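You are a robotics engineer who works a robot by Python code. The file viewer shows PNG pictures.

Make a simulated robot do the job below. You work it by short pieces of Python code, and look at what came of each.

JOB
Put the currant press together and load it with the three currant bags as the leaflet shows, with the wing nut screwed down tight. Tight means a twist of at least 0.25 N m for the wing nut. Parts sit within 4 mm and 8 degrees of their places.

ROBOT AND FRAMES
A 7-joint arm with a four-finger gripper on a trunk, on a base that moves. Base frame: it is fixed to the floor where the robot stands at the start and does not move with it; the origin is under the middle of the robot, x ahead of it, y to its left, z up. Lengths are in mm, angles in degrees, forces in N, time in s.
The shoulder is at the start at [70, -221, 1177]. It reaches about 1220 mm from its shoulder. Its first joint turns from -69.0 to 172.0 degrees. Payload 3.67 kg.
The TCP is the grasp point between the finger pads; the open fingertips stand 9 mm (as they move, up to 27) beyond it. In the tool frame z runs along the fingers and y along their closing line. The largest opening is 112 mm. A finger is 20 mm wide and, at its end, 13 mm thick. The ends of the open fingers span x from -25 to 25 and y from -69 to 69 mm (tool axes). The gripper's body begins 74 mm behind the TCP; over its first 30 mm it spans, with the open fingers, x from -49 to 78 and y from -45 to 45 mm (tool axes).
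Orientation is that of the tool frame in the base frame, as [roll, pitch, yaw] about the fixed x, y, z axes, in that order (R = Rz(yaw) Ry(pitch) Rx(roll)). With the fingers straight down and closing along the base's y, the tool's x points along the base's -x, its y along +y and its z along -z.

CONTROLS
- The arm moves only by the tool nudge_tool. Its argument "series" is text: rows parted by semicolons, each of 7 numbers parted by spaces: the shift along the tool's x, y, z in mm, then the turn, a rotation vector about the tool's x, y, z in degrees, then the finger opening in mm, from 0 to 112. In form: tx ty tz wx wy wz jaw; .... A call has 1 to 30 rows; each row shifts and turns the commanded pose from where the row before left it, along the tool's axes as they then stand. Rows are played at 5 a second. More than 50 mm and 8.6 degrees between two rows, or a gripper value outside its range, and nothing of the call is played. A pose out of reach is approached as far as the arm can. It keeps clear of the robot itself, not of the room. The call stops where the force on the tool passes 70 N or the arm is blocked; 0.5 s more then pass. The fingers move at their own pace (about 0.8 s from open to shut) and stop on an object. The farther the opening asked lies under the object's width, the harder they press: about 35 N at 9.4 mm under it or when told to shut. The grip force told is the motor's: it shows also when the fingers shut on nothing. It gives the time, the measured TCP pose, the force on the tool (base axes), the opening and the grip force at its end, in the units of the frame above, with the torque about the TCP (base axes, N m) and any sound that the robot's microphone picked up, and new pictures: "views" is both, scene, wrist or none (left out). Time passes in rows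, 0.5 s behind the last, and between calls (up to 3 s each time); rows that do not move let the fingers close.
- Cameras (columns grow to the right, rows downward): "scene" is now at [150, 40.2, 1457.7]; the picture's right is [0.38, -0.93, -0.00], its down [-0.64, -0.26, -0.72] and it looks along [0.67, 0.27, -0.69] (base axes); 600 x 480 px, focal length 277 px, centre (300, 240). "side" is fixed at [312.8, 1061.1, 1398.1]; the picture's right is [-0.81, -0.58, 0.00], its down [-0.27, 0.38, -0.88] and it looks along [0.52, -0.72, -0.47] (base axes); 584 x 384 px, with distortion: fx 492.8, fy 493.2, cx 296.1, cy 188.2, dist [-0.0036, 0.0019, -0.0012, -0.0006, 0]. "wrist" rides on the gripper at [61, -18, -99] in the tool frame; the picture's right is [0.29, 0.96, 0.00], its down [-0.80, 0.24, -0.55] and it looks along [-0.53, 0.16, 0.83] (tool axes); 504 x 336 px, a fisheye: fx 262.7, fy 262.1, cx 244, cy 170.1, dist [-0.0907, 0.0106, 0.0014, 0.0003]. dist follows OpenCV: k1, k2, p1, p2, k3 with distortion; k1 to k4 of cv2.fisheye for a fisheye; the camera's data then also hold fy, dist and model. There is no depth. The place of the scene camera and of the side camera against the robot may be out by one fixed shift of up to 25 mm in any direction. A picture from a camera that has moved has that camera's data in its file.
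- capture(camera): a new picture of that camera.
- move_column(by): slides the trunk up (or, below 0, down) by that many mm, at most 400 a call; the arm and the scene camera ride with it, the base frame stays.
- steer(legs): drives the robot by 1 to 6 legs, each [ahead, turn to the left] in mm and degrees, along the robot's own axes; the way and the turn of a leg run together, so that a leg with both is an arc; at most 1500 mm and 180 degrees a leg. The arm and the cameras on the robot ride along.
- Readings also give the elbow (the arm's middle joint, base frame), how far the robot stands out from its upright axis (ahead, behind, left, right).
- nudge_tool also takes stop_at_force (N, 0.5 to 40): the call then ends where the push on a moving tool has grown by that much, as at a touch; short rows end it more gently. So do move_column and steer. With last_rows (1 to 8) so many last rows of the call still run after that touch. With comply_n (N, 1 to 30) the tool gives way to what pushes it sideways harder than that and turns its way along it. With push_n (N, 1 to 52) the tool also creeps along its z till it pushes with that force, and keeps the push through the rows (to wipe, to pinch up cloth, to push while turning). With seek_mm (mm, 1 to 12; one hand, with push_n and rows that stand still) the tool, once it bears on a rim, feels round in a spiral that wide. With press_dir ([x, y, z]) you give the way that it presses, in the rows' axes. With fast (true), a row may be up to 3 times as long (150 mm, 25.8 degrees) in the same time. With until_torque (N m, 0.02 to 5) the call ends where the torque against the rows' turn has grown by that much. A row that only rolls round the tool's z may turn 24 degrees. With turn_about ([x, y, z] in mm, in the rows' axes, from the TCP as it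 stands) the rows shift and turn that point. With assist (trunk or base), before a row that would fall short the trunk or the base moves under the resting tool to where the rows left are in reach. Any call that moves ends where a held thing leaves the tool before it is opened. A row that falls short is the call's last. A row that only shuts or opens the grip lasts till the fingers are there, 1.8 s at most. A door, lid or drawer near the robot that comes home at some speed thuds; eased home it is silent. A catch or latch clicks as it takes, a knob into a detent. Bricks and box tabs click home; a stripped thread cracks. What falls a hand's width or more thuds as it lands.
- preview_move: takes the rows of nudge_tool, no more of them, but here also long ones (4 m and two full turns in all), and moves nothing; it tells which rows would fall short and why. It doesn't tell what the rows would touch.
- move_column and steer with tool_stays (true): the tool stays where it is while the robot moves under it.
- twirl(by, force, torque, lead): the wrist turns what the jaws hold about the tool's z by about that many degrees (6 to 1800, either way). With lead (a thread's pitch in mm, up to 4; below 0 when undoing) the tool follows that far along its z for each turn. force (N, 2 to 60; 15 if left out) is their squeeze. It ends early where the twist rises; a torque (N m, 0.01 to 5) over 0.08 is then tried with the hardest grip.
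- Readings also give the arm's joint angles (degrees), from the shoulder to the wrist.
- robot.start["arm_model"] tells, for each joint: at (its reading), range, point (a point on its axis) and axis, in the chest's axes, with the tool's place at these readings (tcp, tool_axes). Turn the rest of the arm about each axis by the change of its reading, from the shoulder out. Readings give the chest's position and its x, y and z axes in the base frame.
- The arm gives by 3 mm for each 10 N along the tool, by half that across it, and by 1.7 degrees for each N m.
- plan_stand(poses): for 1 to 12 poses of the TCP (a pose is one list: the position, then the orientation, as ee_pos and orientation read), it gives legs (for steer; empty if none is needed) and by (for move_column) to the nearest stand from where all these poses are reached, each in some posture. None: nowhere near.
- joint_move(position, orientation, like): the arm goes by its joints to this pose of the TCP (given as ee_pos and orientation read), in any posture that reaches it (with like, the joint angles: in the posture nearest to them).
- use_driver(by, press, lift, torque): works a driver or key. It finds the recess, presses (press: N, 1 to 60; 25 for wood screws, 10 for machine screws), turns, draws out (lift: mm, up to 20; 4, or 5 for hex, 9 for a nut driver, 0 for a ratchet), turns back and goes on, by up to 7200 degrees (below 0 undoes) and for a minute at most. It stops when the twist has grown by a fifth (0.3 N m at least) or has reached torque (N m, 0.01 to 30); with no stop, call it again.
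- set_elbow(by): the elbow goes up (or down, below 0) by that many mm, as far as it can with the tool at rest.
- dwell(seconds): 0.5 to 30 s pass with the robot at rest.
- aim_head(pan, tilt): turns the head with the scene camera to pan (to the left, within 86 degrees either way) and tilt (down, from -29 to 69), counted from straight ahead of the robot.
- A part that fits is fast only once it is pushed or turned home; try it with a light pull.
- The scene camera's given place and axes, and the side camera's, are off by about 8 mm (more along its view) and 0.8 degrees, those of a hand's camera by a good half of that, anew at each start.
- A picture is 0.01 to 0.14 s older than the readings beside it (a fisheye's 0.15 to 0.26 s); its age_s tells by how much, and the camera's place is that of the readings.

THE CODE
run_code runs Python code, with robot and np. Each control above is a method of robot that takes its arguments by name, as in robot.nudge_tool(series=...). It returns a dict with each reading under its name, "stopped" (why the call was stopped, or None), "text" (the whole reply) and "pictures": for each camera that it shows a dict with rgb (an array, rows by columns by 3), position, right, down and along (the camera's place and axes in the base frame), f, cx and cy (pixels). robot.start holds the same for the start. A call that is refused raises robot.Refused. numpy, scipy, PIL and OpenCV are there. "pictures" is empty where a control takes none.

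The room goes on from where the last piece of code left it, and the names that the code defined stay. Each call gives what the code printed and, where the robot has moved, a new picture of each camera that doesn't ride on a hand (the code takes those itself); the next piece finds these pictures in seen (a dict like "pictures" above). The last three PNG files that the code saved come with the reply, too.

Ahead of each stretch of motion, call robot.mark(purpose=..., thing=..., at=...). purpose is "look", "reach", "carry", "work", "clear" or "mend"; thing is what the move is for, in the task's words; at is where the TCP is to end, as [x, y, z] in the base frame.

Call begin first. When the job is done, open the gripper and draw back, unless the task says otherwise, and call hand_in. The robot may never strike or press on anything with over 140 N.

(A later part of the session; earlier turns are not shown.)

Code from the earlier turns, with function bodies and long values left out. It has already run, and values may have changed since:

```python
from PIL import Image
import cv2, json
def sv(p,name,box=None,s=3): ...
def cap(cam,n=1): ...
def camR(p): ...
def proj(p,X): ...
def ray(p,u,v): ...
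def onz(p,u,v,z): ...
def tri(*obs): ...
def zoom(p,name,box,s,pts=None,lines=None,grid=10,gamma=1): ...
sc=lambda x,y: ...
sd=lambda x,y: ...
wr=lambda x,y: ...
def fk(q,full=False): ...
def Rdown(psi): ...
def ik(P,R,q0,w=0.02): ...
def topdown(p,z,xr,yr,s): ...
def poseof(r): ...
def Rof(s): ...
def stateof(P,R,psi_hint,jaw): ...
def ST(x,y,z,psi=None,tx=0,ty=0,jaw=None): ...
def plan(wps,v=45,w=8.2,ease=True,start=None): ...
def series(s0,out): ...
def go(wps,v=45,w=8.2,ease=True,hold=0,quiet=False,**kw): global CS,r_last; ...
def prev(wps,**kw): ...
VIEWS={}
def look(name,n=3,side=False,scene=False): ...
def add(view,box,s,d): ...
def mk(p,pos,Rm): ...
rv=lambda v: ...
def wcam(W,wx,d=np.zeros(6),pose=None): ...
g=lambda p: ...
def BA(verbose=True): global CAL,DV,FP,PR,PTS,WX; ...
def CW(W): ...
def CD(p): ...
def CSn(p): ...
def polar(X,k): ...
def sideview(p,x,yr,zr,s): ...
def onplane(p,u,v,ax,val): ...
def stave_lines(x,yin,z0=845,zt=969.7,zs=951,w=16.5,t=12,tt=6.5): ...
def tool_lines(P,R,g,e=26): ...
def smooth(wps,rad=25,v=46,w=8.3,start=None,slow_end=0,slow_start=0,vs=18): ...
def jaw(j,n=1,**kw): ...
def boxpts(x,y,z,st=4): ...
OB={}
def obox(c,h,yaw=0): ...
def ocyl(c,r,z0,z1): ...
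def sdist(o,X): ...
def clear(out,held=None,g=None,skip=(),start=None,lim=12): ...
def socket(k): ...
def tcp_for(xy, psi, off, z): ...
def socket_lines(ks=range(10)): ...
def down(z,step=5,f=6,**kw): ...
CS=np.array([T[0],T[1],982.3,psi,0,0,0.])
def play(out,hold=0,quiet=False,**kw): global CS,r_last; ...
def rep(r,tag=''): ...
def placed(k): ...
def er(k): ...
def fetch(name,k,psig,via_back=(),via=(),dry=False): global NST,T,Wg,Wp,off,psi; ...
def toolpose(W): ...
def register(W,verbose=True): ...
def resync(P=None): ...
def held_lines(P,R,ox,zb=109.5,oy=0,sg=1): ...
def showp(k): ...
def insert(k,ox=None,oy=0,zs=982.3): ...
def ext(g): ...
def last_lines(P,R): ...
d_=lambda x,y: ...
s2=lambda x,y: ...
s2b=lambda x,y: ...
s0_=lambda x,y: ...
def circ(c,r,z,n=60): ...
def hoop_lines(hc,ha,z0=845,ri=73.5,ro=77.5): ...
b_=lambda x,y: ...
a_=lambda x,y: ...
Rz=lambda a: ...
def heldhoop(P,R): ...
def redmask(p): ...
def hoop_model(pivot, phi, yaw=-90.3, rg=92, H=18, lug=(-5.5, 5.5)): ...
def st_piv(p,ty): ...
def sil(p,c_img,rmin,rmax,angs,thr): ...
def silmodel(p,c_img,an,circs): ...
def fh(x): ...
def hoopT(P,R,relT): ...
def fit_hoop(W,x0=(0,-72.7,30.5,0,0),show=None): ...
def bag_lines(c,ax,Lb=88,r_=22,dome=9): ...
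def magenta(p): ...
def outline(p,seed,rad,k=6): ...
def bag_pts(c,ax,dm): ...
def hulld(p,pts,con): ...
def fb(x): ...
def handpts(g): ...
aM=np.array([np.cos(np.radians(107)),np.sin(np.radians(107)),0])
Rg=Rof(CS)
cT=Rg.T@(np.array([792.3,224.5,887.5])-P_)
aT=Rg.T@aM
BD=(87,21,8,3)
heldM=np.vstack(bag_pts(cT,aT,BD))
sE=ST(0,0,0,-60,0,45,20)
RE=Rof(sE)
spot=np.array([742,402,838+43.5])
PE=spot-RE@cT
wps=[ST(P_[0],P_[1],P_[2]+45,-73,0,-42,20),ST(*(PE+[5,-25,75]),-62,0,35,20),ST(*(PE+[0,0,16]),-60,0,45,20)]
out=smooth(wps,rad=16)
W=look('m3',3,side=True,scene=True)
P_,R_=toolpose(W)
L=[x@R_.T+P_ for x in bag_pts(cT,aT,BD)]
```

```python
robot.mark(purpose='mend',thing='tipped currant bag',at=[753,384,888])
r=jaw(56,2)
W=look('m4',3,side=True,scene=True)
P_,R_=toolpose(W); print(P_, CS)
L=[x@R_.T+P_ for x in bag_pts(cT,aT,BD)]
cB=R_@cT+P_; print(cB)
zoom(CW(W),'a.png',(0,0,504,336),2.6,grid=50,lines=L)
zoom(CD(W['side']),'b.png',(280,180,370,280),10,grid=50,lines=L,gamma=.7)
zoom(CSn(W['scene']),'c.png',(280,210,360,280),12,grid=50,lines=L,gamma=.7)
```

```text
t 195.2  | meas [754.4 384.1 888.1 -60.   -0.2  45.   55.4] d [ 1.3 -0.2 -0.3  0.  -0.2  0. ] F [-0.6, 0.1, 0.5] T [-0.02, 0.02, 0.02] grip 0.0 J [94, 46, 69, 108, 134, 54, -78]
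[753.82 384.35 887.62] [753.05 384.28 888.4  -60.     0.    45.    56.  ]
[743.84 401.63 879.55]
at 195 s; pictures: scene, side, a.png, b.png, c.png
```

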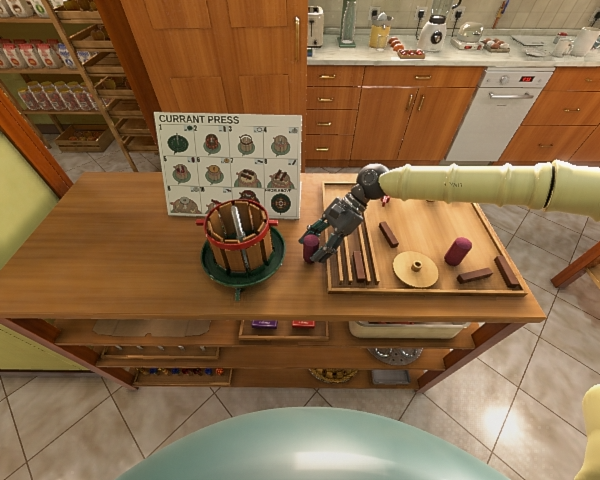

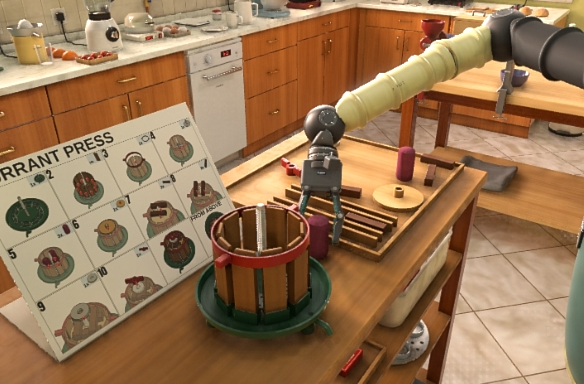

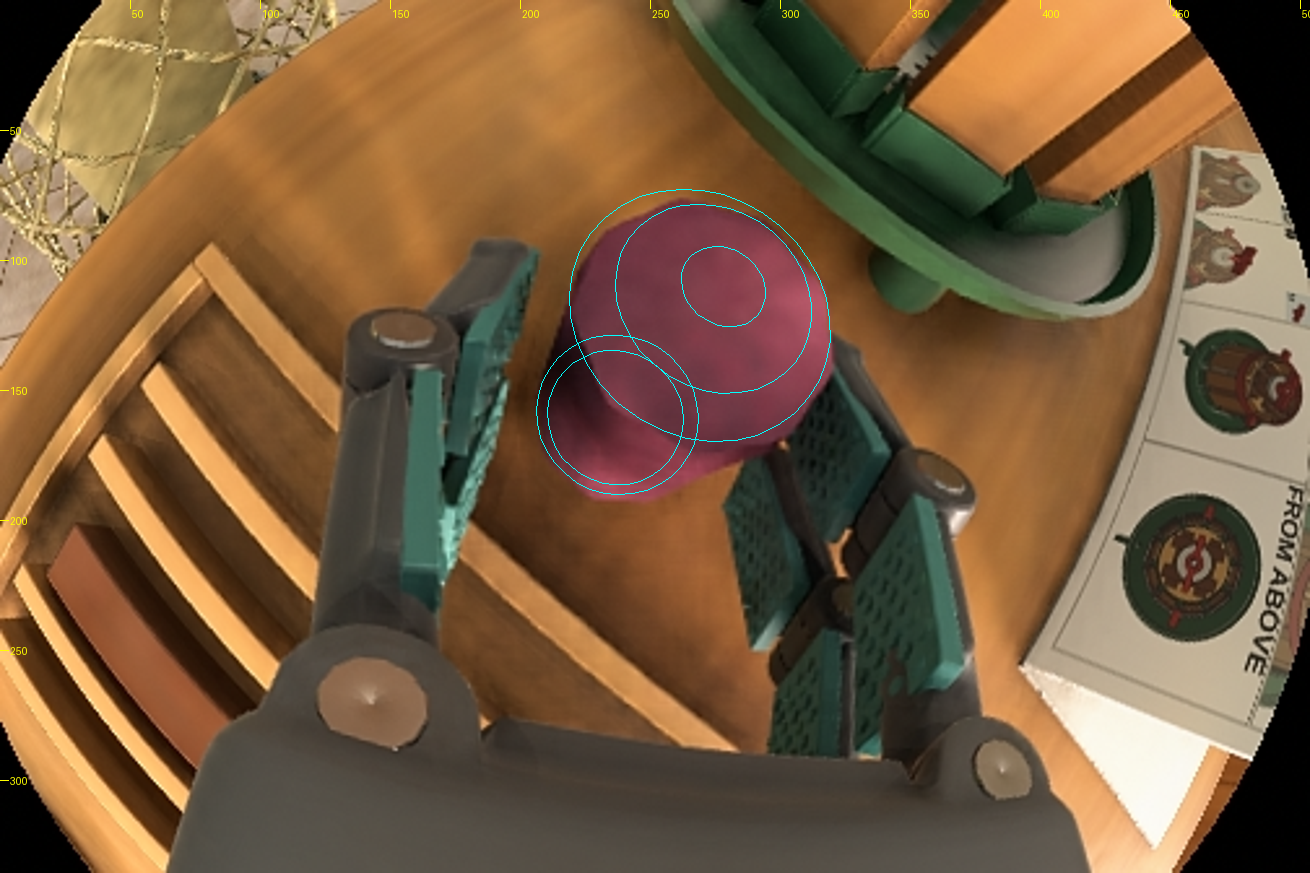

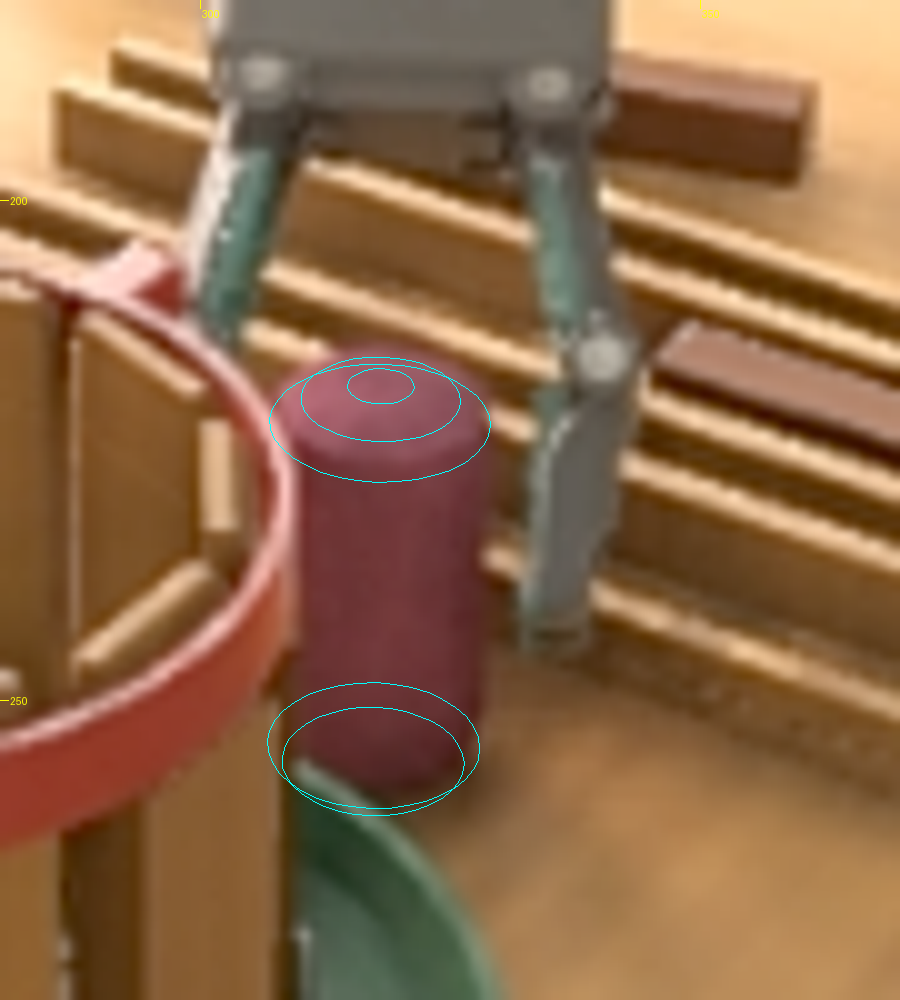

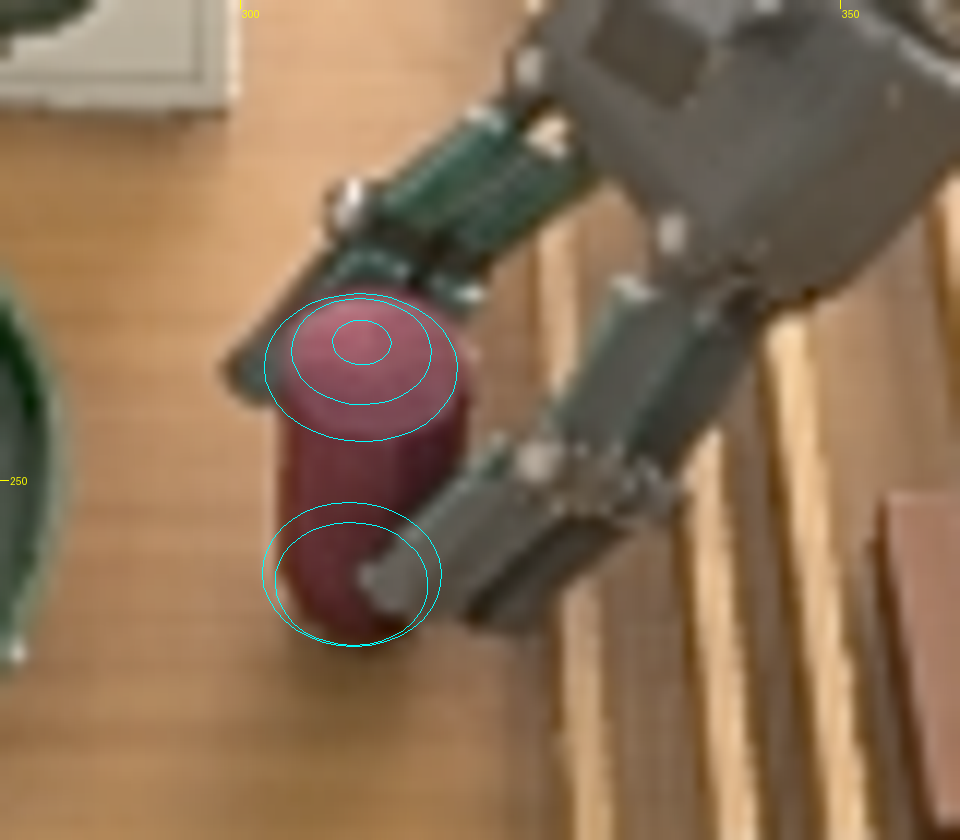

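```python
from scipy.optimize import least_squares
BD=(86,20.5,8.2,6.5)
def fitbag(views,c0,z0,dm=BD):
    cons=[]
    for p,rad,w in views:
        s=proj(p,[np.r_[c0,z0+70]])[0]; cons.append((p,outline(p,s,rad),w))
    def res(x):
        pts=bag_pts([x[0],x[1],z0+x[2]/2],[0,0,1],(x[2],x[3],dm[2],dm[3]))
        return np.concatenate([hulld(p,pts,c)*w for p,c,w in cons]+[[(x[2]-dm[0])*1,(x[3]-dm[1])*2]])
    f=least_squares(res,[c0[0],c0[1],dm[0],dm[1]],loss='cauchy',f_scale=.7)
    return f.x
W=VIEWS['m4']
print(fitbag([(CW(W),90,1),(CD(W['side']),40,1),(CSn(W['scene']),25,1)],[744,401],838))
print(fitbag([(CW(W),90,1)],[744,401],838))
print(fitbag([(CD(W['side']),40,1),(CSn(W['scene']),25,1)],[744,401],838))
C=np.array([735.3,577.8])
def bagxy(th,r=35.5): return C+r*np.array([np.cos(np.radians(th)),np.sin(np.radians(th))])
for off in (15,18,20):
  for z in (974,982,990):
    for g in (42,47):
        p=tcp_for(bagxy(120),-60,(off,0),z); s=ST(*p,-60,0,0,g); print(off,z,g,end=' '); clear([s],start=s,lim=8)
```

```text
[745.84 399.38  86.29  20.79]
[745.83 399.63  85.78  20.93]
[746.68 398.15  85.66  20.29]
15 974 42 rows 1 close: {('hand', 'S2'): (-1.7, 0), ('hand', 'S5'): (2.6, 0), ('hand', 'S4'): (2.7, 0)}
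15 974 47 rows 1 close: {('hand', 'S2'): (-3.6, 0), ('hand', 'S5'): (0.4, 0), ('hand', 'S4'): (2.4, 0), ('hand', 'hoop'): (7.1, 0)}
15 982 42 rows 1 close: {('hand', 'S2'): (1.0, 0), ('hand', 'S5'): (3.6, 0), ('hand', 'S4'): (3.8, 0)}
15 982 47 rows 1 close: {('hand', 'S2'): (-0.9, 0), ('hand', 'S5'): (1.3, 0), ('hand', 'S4'): (4.0, 0)}
15 990 42 rows 1 close: {('hand', 'S2'): (1.9, 0), ('hand', 'S5'): (4.6, 0), ('hand', 'S4'): (4.8, 0)}
15 990 47 rows 1 close: {('hand', 'S2'): (1.0, 0), ('hand', 'S5'): (2.5, 0), ('hand', 'S4'): (4.9, 0)}
18 974 42 rows 1 close: {('hand', 'S2'): (0.3, 0), ('hand', 'S5'): (2.6, 0), ('hand', 'S4'): (5.2, 0)}
18 974 47 rows 1 close: {('hand', 'S2'): (-1.6, 0), ('hand', 'S5'): (0.4, 0), ('hand', 'S4'): (5.1, 0)}
18 982 42 rows 1 close: {('hand', 'S2'): (2.7, 0), ('hand', 'S5'): (3.7, 0), ('hand', 'S4'): (5.8, 0)}
18 982 47 rows 1 close: {('hand', 'S2'): (1.1, 0), ('hand', 'S5'): (2.8, 0), ('hand', 'S4'): (6.1, 0)}
18 990 42 rows 1 close: {('hand', 'S2'): (3.8, 0), ('hand', 'S5'): (5.8, 0), ('hand', 'S4'): (7.8, 0)}
18 990 47 rows 1 close: {('hand', 'S2'): (2.2, 0), ('hand', 'S5'): (3.8, 0), ('hand', 'S4'): (7.9, 0)}
20 974 42 rows 1 close: {('hand', 'S2'): (1.6, 0), ('hand', 'S5'): (3.6, 0), ('hand', 'S4'): (7.1, 0)}
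20 974 47 rows 1 close: {('hand', 'S2'): (-0.3, 0), ('hand', 'S5'): (1.4, 0), ('hand', 'S4'): (7.0, 0)}
20 982 42 rows 1 close: {('hand', 'S2'): (3.1, 0), ('hand', 'S5'): (4.5, 0), ('hand', 'S4'): (7.6, 0)}
20 982 47 rows 1 close: {('hand', 'S2'): (2.5, 0), ('hand', 'S5'): (3.5, 0), ('hand', 'S4'): (7.7, 0)}
20 990 42 rows 1 close: {('hand', 'S2'): (5.1, 0), ('hand', 'S5'): (6.8, 0)}
20 990 47 rows 1 close: {('hand', 'S2'): (3.4, 0), ('hand', 'S5'): (4.8, 0)}
at 195 s; pictures: none, as the robot has not moved
```

```python
CS[:3]=P_
bM=np.array([745.8,399.4]); OB['bagM']=ocyl(bM,21,838,924) if 'ocyl' in globals() else None
Gm=tcp_for(bM,-60,(18,0),935)
out=smooth([ST(*Gm,-60,0,0,56)],rad=0)
print(clear(out,lim=20))
robot.mark(purpose='reach',thing='currant bag',at=Gm.round().tolist())
r=play(out,hold=1)
W=look('m5',3,side=True,scene=True)
P_,R_=toolpose(W); print(P_, CS)
print(fitbag([(CW(W),70,1)],bM,838))
L=bag_pts(np.r_[bM,881],[0,0,1],BD)
zoom(CW(W),'a.png',(0,0,504,336),2.6,grid=50,lines=L)
zoom(CD(W['side']),'b.png',(280,170,370,280),10,grid=50,lines=L+tool_lines(P_,R_,56,ext(56)),gamma=.7)
```

```text
rows 6 close: {('hand', 'bagM'): (6.5, 0), ('hand', 'rimL'): (6.7, 0), ('hand', 'floor'): (13.7, 0)}
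6.5
t 197.1  | meas [754.3 384.  936.1 -60.   -0.3  -0.2  55.4] d [-0.5  0.2  1.1  0.  -0.3 -0.2] F [0.6, -0.1, 1.5] T [-0.03, 0.0, -0.01] grip 0.0 J [118, 29, 54, 117, 104, 61, -42]
[753.92 383.8  935.46] [754.8  383.81 935.   -60.     0.     0.    56.  ]
[746.02 398.55  84.17  20.88]
at 197 s; pictures: scene, side, a.png, b.png
```

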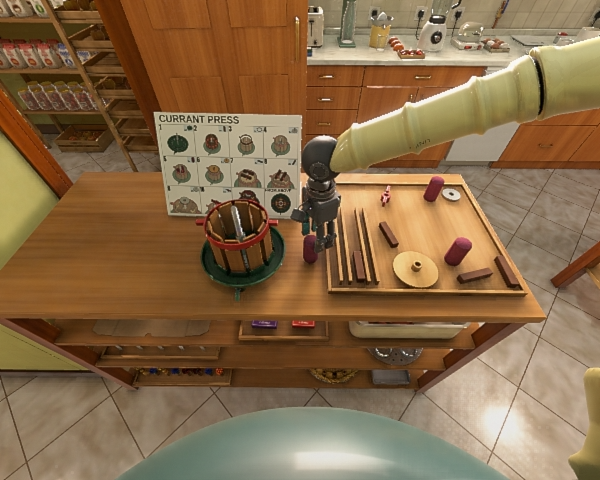

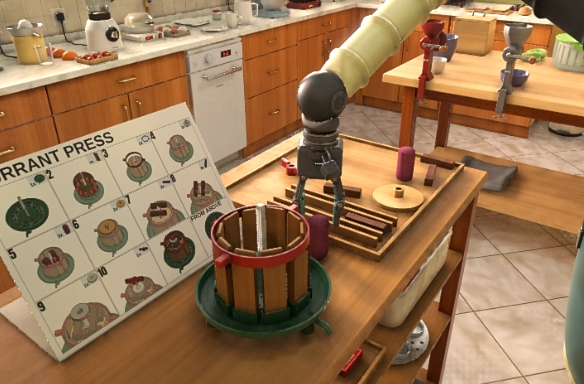

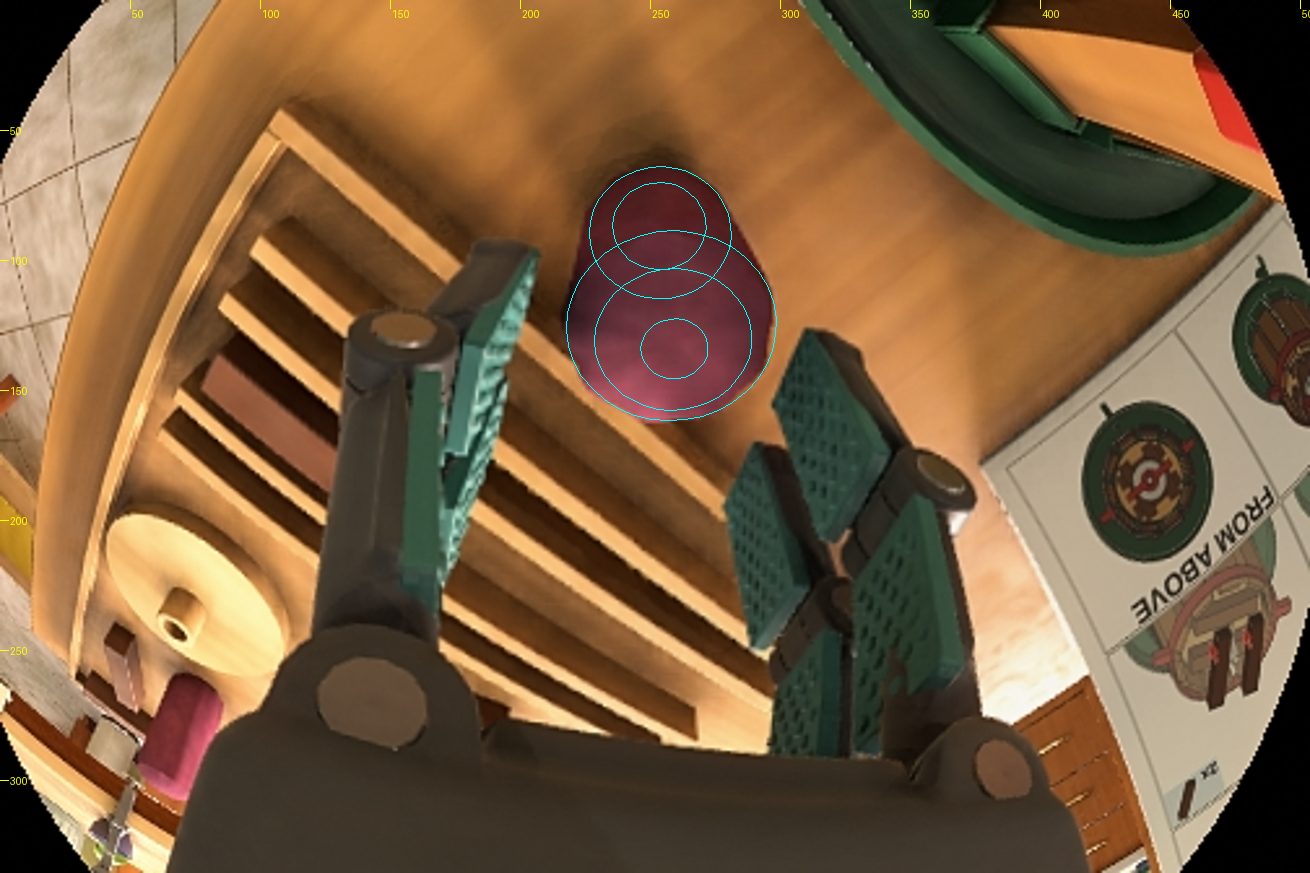

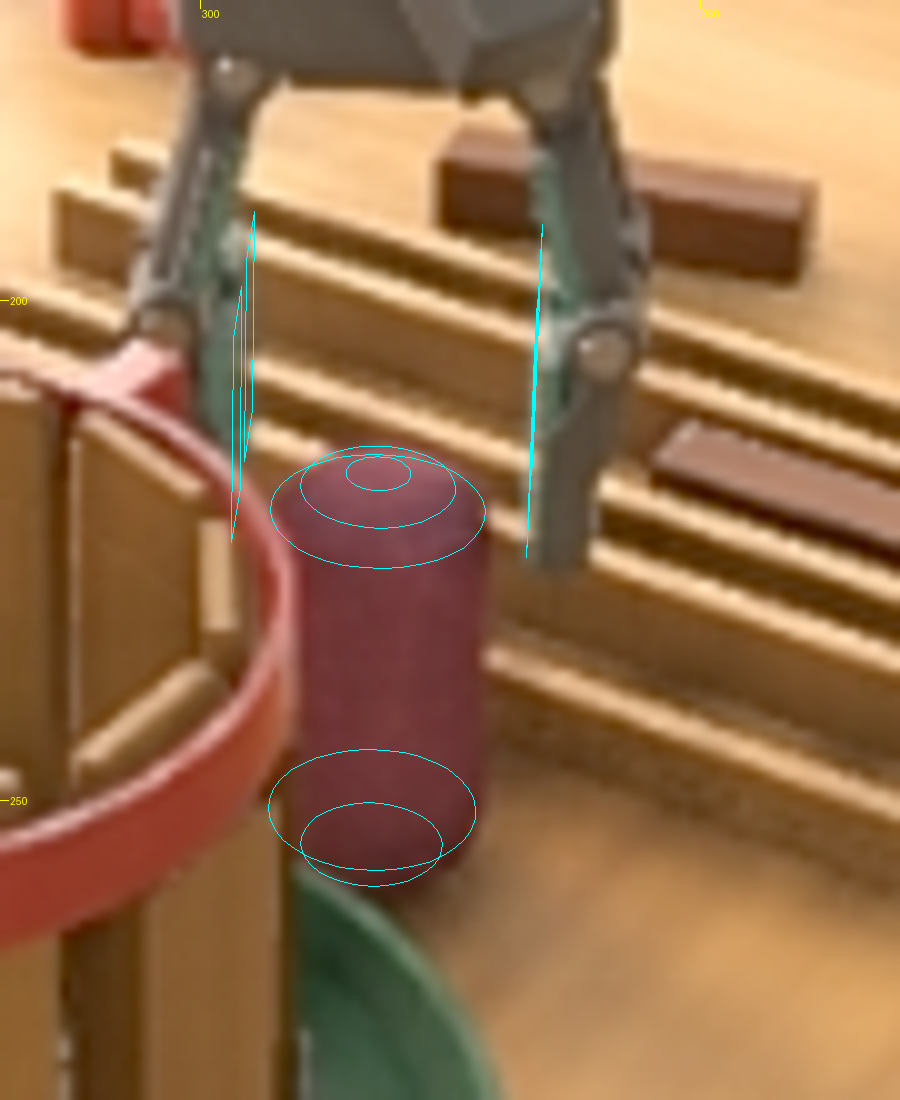

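```python
CS[:3]=P_
s=CS.copy(); s[2]=934.3; s[6]=44
s2=s.copy(); s2[6]=35
r=play([s,s2,s2])
OB.pop('bagM')
W=look('m6',3)
P_,R_=toolpose(W); print(P_, CS)
x=fitbag([(CW(W),70,1)],bM,838); print(x)
cT=R_.T@(np.r_[x[:2],881]-P_); print(cT)
heldM=np.vstack(bag_pts(cT,[0,0,-1],(86,21,8,6.5)))
Tm=tcp_for(bagxy(120,35),-60,cT[:2],1105)
wps=[ST(P_[0],P_[1],1010,-60,0,0,35),ST(735,430,1125,-60,0,0,35),ST(700,560,1128,-60,0,0,35),ST(*(Tm+[-6,0,18]),-60,0,0,35),ST(*Tm,-60,0,0,35)]
out=smooth(wps,rad=22)
clear(out,held=heldM,g=42,lim=15); print(Tm)
zoom(CW(W),'a.png',(100,20,400,220),4,grid=50,lines=bag_pts(np.r_[x[:2],881],[0,0,1],BD))
```

```text
t 198.0  | meas [753.8 382.6 934.2 -60.   -0.3  -0.1  40.1] d [-0.1 -1.2 -0.1  0.  -0.3 -0.1] F [-0.4, 0.4, 1.7] T [0.0, 0.02, -0.03] grip 18.2 J [118, 29, 54, 117, 104, 61, -42]
[753.18 382.94 934.12] [753.92 383.8  934.3  -60.     0.     0.    35.  ]
[745.07 397.68  85.78  20.35]
[16.89  0.15 53.1 ]
rows 10 close: {('held', 'spindle'): (6.0, 8)}
[ 726.12  593.41 1105.  ]
at 198 s; pictures: scene, side, a.png
```

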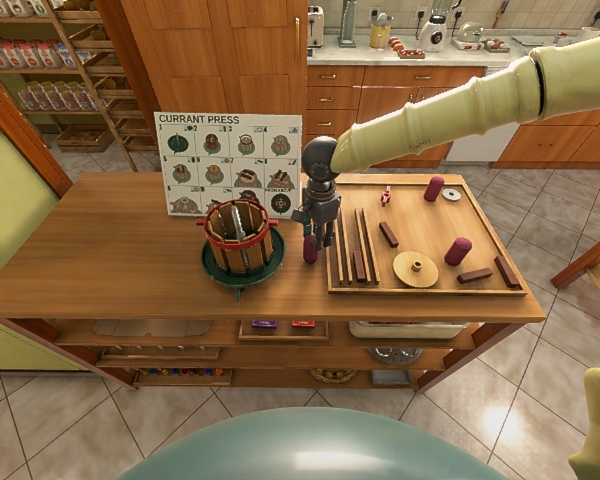

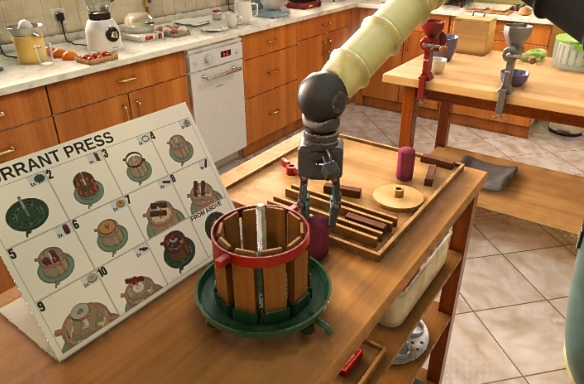

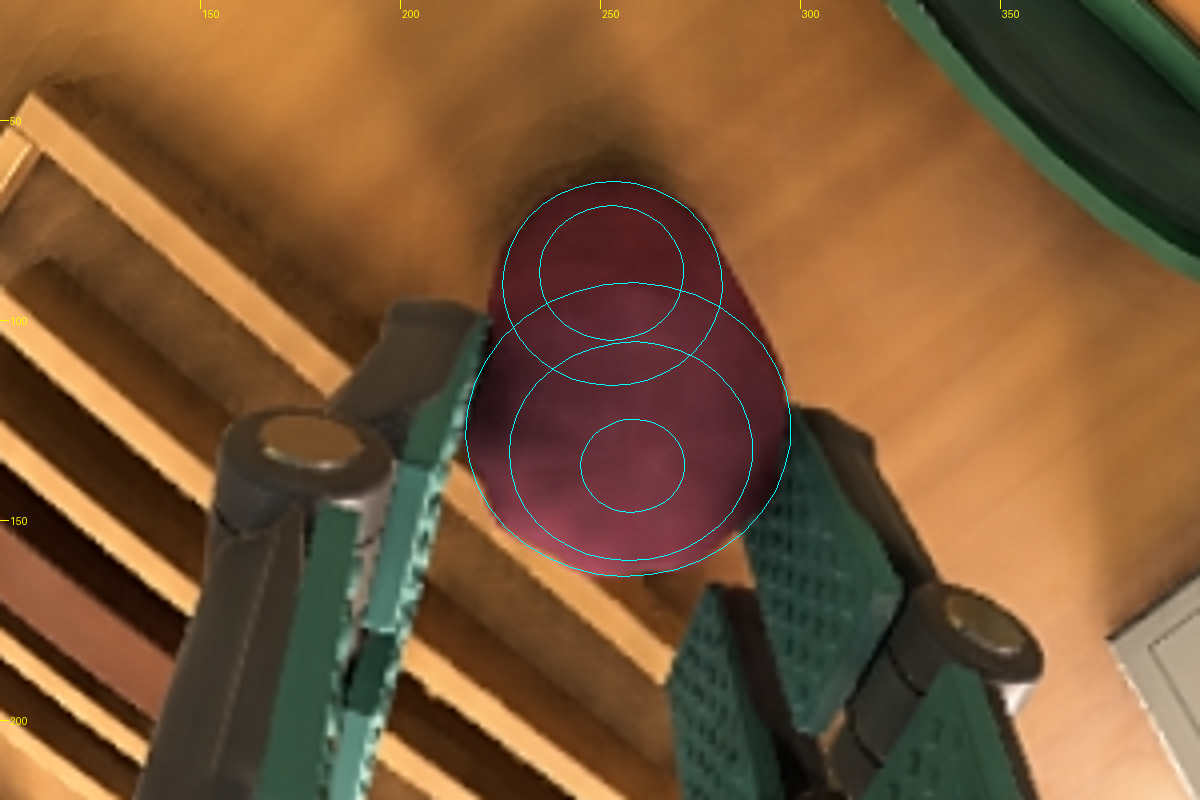

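```python
def fitheld(W,cT0,rad=70):
    P,R=toolpose(W); p=CW(W); c=R@cT0+P
    con=outline(p,proj(p,[c+[0,0,30]])[0],rad)
    def res(x):
        ax=np.array([x[3],x[4],-1.]); top=x[:3]; ax/=np.linalg.norm(ax)
        pts=[q@R.T+P for q in bag_pts(top-ax*33,ax,BD)]
        return np.r_[hulld(p,pts,con),(x[2]-(cT0[2]-33))*.3]
    f=least_squares(res,np.r_[cT0-[0,0,33],0,0],loss='cauchy',f_scale=.7).x
    return f[:3],np.degrees(f[3:])
CS[:3]=P_
robot.mark(purpose='carry',thing='currant bag',at=[726,593,980])
print(fitheld(W,cT))
r=play([CS+[0,0,10,0,0,0,0],CS+[0,0,30,0,0,0,0]],hold=1)
W=look('m7',2); h=fitheld(W,cT); print(h)
if not r['stopped'] and abs(h[0][0]-cT[0])<2.5 and abs(h[1][0])<4:
    out=smooth(wps,rad=22); clear(out,held=heldM,g=42,lim=15)
    r=play(out,hold=1)
W=look('m8',3,side=True,scene=True)
P_,R_=toolpose(W); print(P_, CS, fitheld(W,cT))
L=[x@R_.T+P_ for x in bag_pts(cT,[0,0,-1],BD)]
L2=[circ(C,61,877,40),circ(C,11,949,20),circ(C,7,1040,20),circ(C,62,998.5,40)]
zoom(CW(W),'a.png',(0,0,504,336),2.6,grid=50,lines=L+L2)
zoom(CD(W['side']),'b.png',(200,120,340,280),7,grid=50,lines=L+L2[1:3],gamma=.8)
zoom(CSn(W['scene']),'c.png',(190,160,290,280),9,grid=50,lines=L+L2[1:3],gamma=.8)
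```

```text
(array([16.18,  0.64, 21.56]), array([-0.36,  0.54]))
t 199.0  | meas [754.2 383.3 964.9 -60.   -0.2  -0.1  40.1] d [ 1.   0.4  0.8  0.  -0.2 -0.1] F [0.6, -1.2, -1.6] T [-0.02, 0.03, -0.02] grip 18.4 J [120, 30, 55, 117, 107, 63, -43]
(array([16.34,  0.5 , 21.18]), array([0.18, 0.24]))
rows 10 close: {('held', 'spindle'): (6.3, 8)}
t 201.4  | meas [ 725.9  594.7 1104.3  -59.9   -0.4   -0.2   40.1] d [-0.2  1.3 -0.7  0.1 -0.4 -0.2] F [0.1, 0.9, -1.6] T [0.03, -0.01, -0.02] grip 18.5 J [126, 10, 68, 104, 123, 70, -38]
[ 724.83  594.19 1104.42] [ 726.12  593.41 1105.    -60.      0.      0.     35.  ] (array([16.95,  0.3 , 19.96]), array([-0.49,  0.26]))
at 201 s; pictures: scene, side, a.png, b.png, c.png
```

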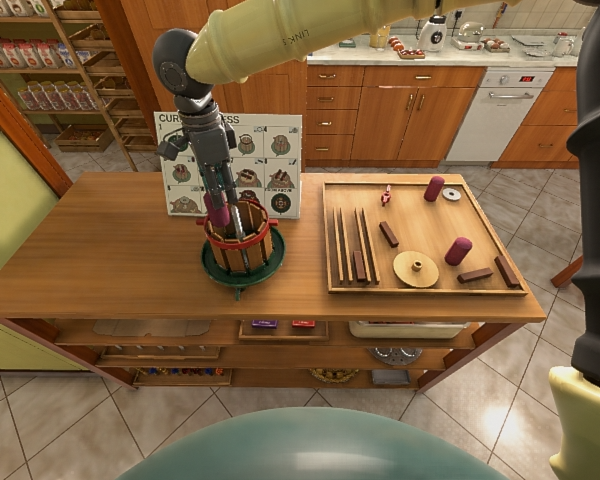

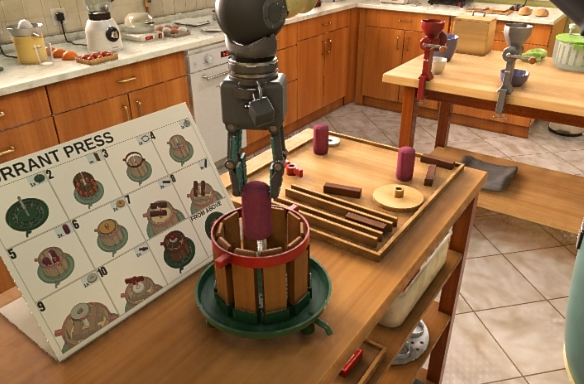

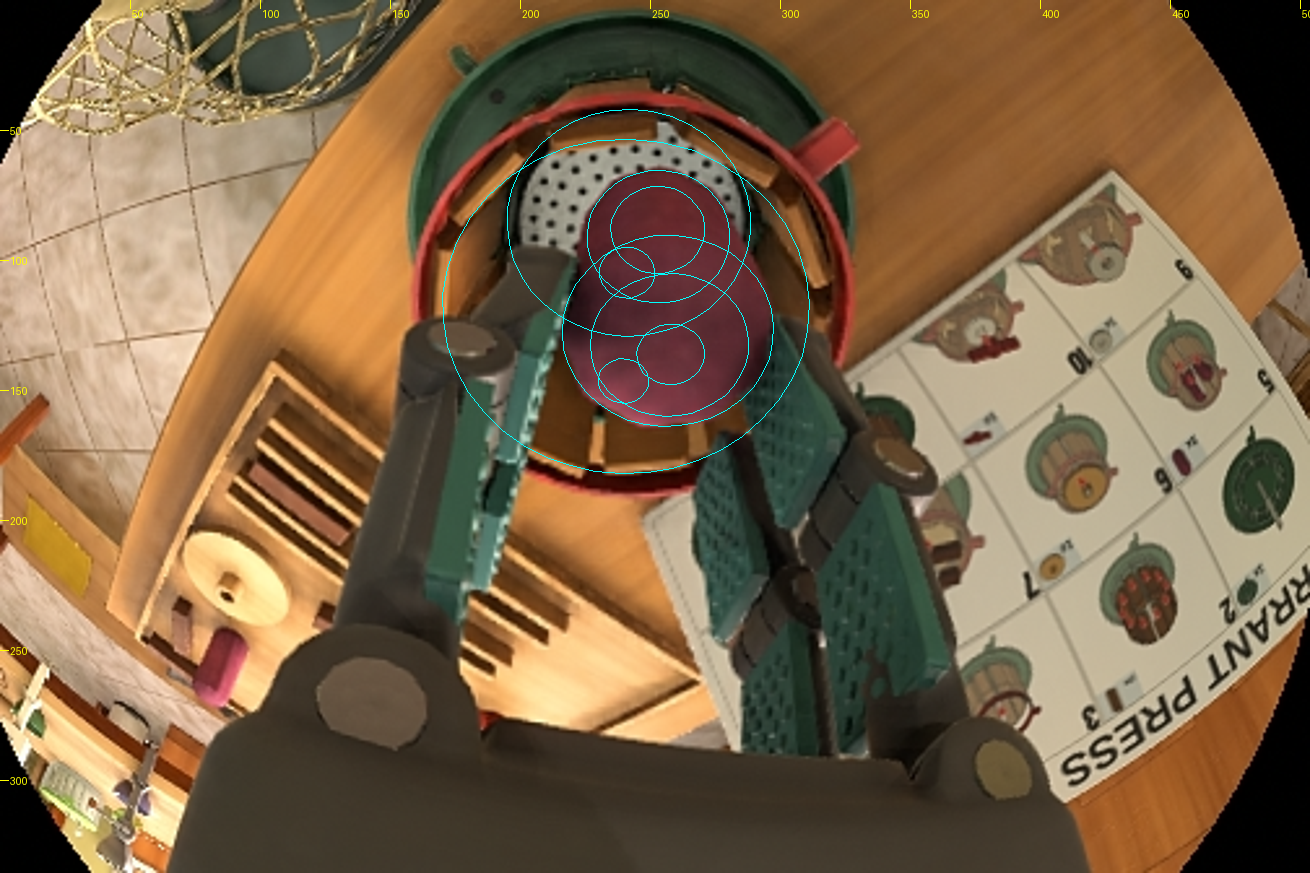

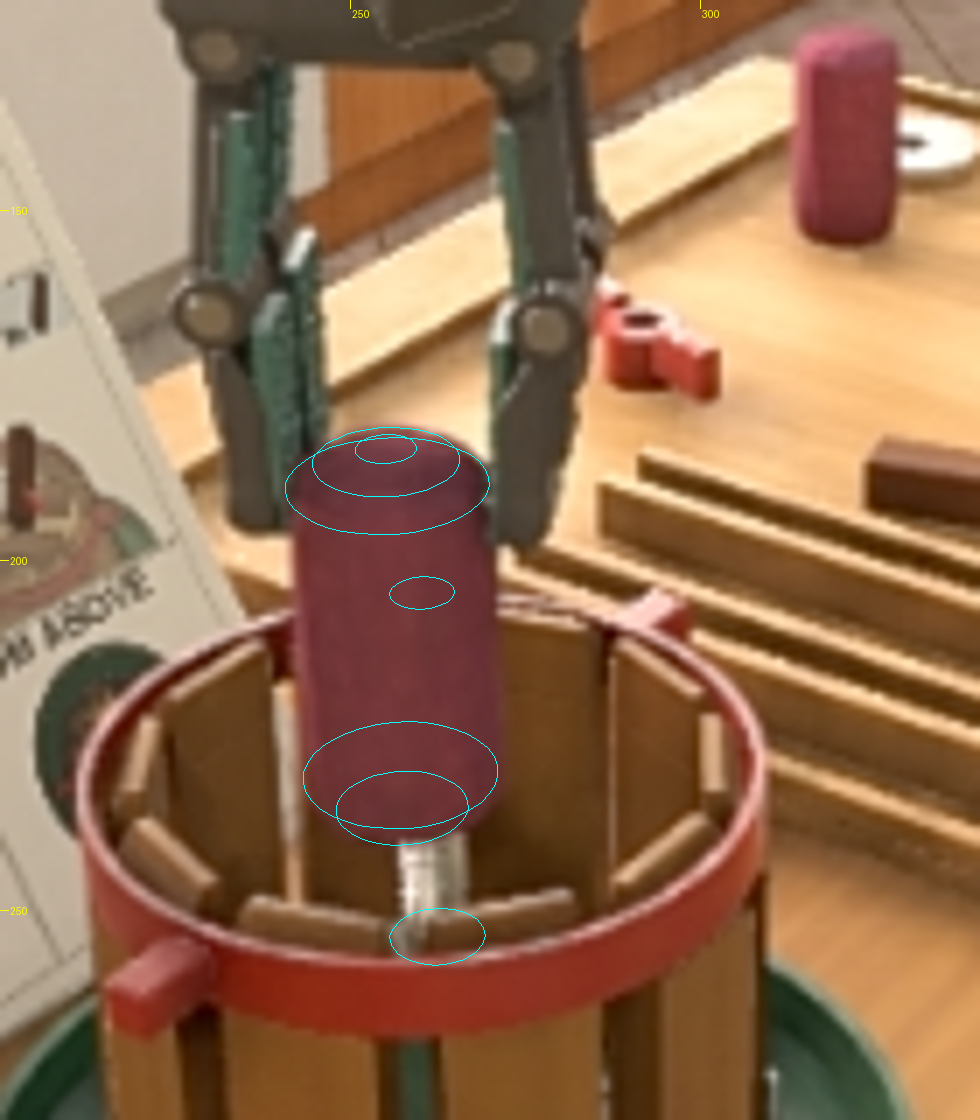

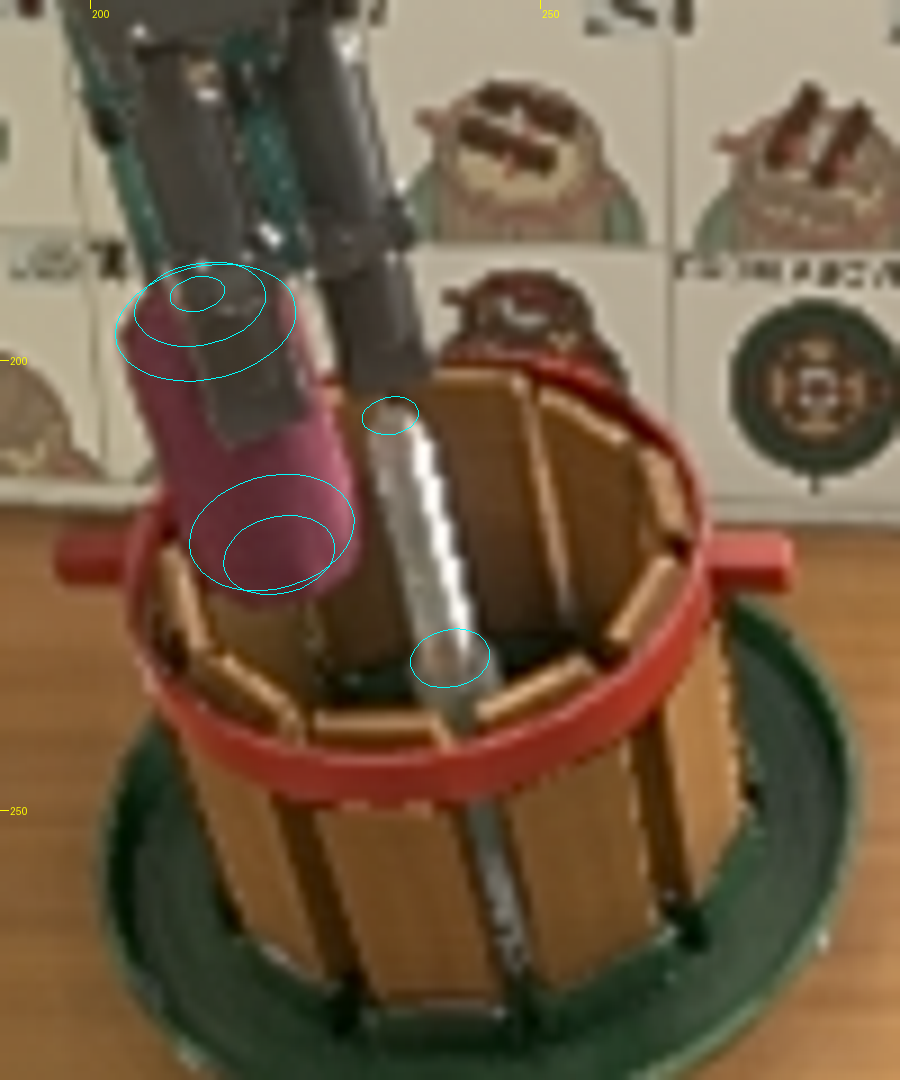

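```python
Wl=cap('wrist',8); Wl['CS']=CS.copy(); Wl['r']=W['r']; VIEWS['m8b']=Wl
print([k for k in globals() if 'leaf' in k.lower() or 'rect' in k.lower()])
def leafrect(p,y0,y1,v0,v1,s=4,o=np.array([893,0,845.]),up=np.array([.5,0,.866])):
    ys=np.arange(y1,y0,-1/s); vs=np.arange(v1,v0,-1/s)
    X=o+ys[None,:,None]*np.array([0,1,0])+vs[:,None,None]*up
    uv=proj(p,X.reshape(-1,3)).reshape(len(vs),len(ys),2).astype(np.float32)-.5
    return cv2.remap(p['rgb'],uv[...,0],uv[...,1],cv2.INTER_CUBIC)
Image.fromarray(leafrect(CW(Wl),420,880,-20,330,2.5)).save('a.png')
Image.fromarray(leafrect(CW(Wl),740,880,70,200,8)).save('b.png')
Image.fromarray(leafrect(CD(W['side']),740,880,70,200,8)).save('c.png')
```

```text
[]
at 201 s; pictures: a.png, b.png, c.png
```

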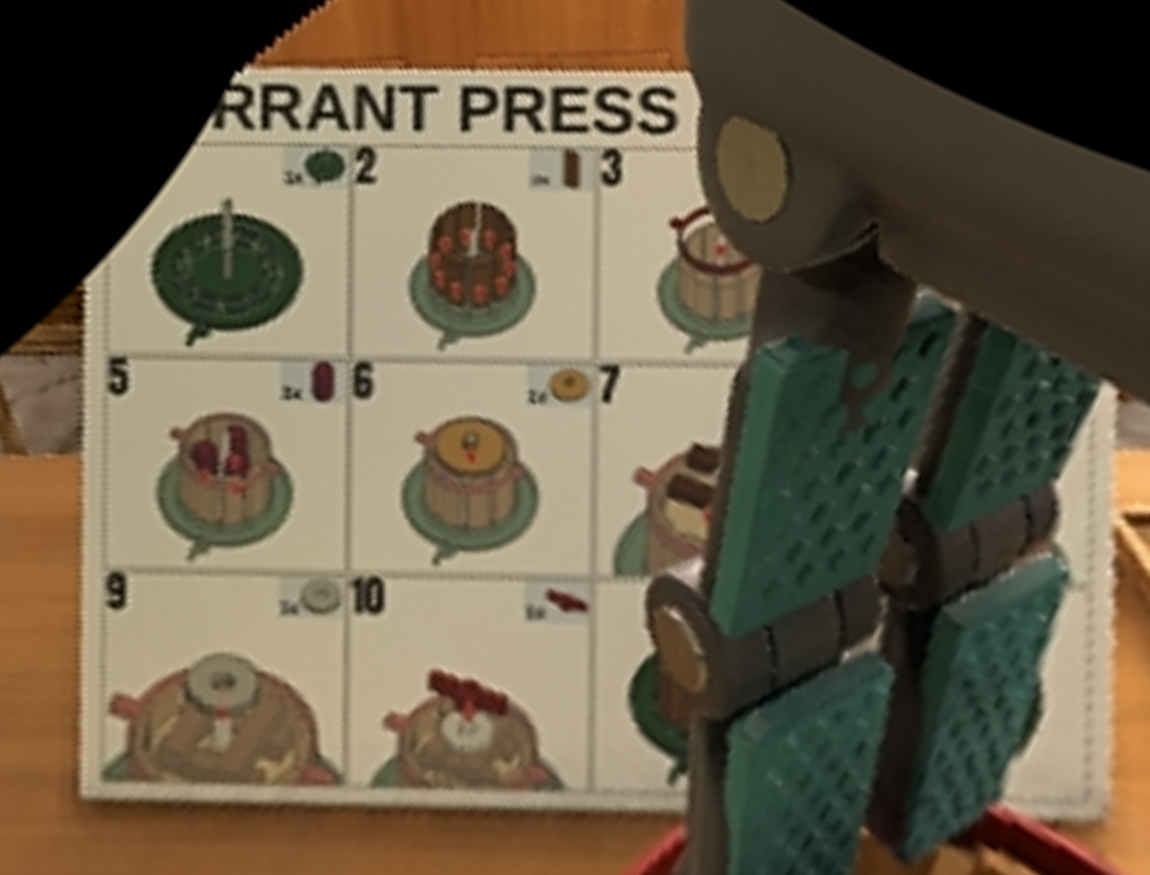

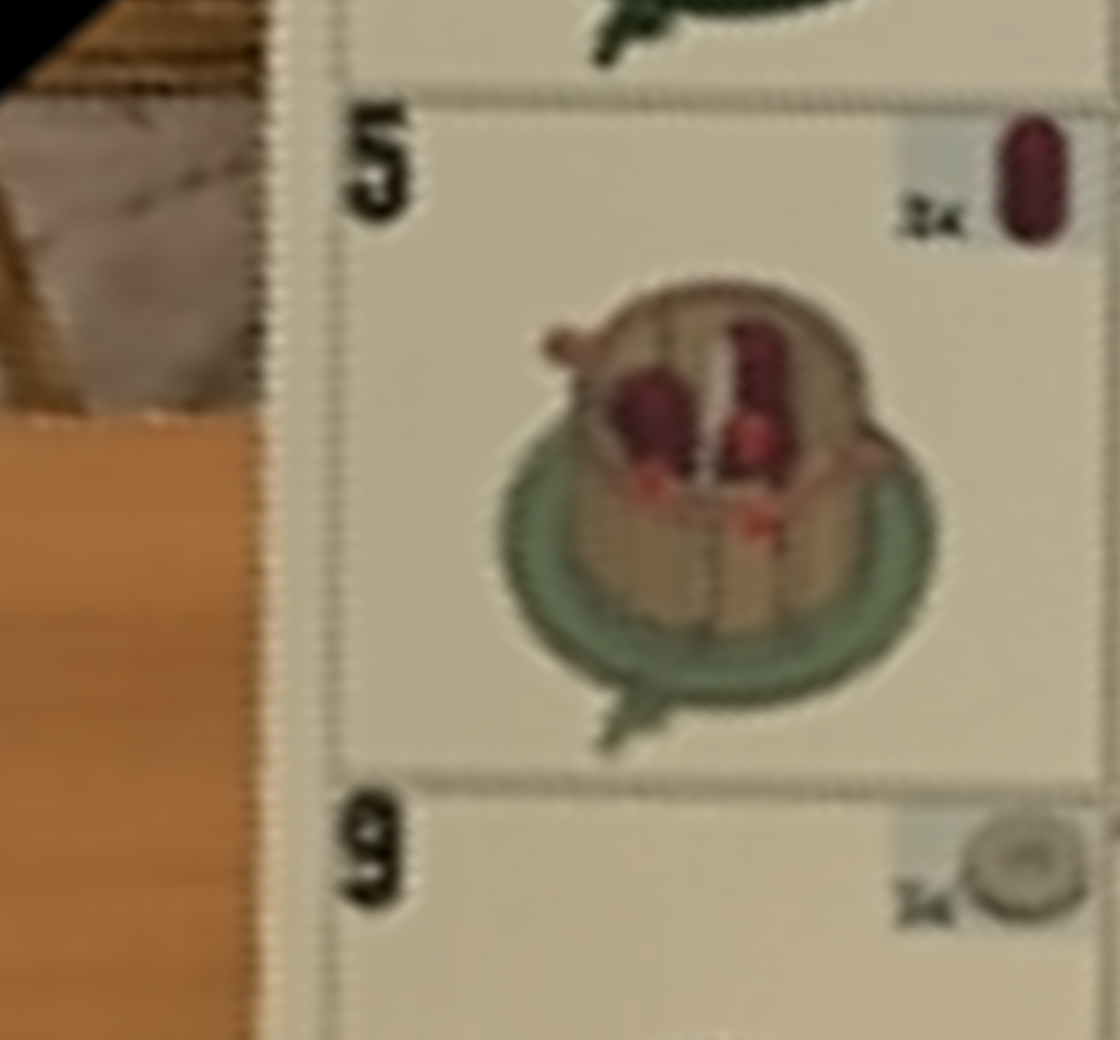

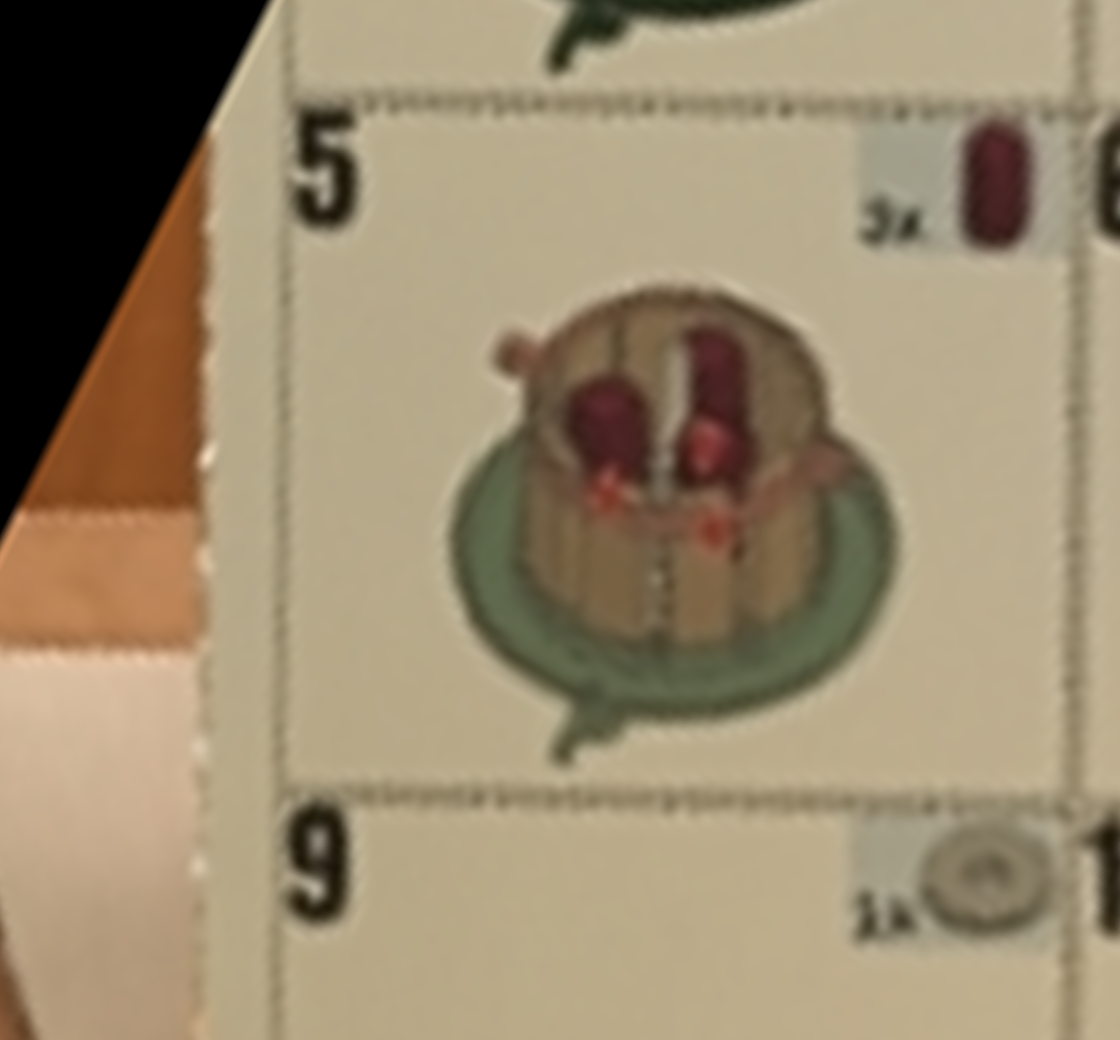

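```python
CS[:3]=P_
cT=np.array([16.8,0.3,53.5])
Tm=tcp_for(bagxy(120,34.8),-60,cT[:2],1055); print(Tm)
robot.mark(purpose='carry',thing='currant bag',at=[726,593,978])
out=[ST(Tm[0]-.3,Tm[1],1092,-60,0,0,35),ST(Tm[0]-.5,Tm[1],1072,-60,0,0,35),ST(Tm[0]-.7,Tm[1],1055,-60,0,0,35)]
r=play(out)
r=down(990,step=5,f=3)
W=look('m9',3,side=True,scene=True)
P_,R_=toolpose(W); h=fitheld(W,cT); print(P_, CS, h)
b=R_@h[0]+P_; print('bag top',b, b[:2]-C, np.hypot(*(b[:2]-C)), np.degrees(np.arctan2(*(b[:2]-C)[::-1])))
L=[x@R_.T+P_ for x in bag_pts(cT,[0,0,-1],BD)]
L2=[circ(C,57,877,40),circ(C,11,949,20),circ(C,7,1040,20),circ(C,62,998.5,40)]
zoom(CW(W),'a.png',(0,0,504,336),2.6,grid=50,lines=L+L2)
zoom(CD(W['side']),'b.png',(200,160,340,320),7,grid=50,lines=L2[1:3],gamma=.8)
```

```text
[ 726.04  593.24 1055.  ]
t 202.5  | meas [ 726.2  593.  1054.2  -60.1   -0.2   -0.3   40.1] d [ 0.9 -0.2 -0.8 -0.1 -0.2 -0.3] F [1.0, -1.3, -1.9] T [-0.01, -0.07, 0.01] grip 18.0 J [123, 9, 65, 105, 120, 67, -36]
t 205.6  | meas [727.5 592.7 989.1 -60.   -0.2  -0.2  40.1] d [ 2.2 -0.5 -0.9  0.  -0.2 -0.2] F [0.2, 0.0, -1.5] T [-0.02, -0.03, 0.01] grip 17.7 J [120, 8, 62, 106, 115, 62, -34]
[726.12 592.55 989.63] [725.34 593.24 990.   -60.     0.     0.    35.  ] (array([16.74,  0.35, 21.35]), array([ 4.37, -0.69]))
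bag top [718.15 607.2  968.23] [-17.15  29.4 ] 34.03530007050203 120.25207142077417
at 206 s; pictures: scene, side, a.png, b.png
```

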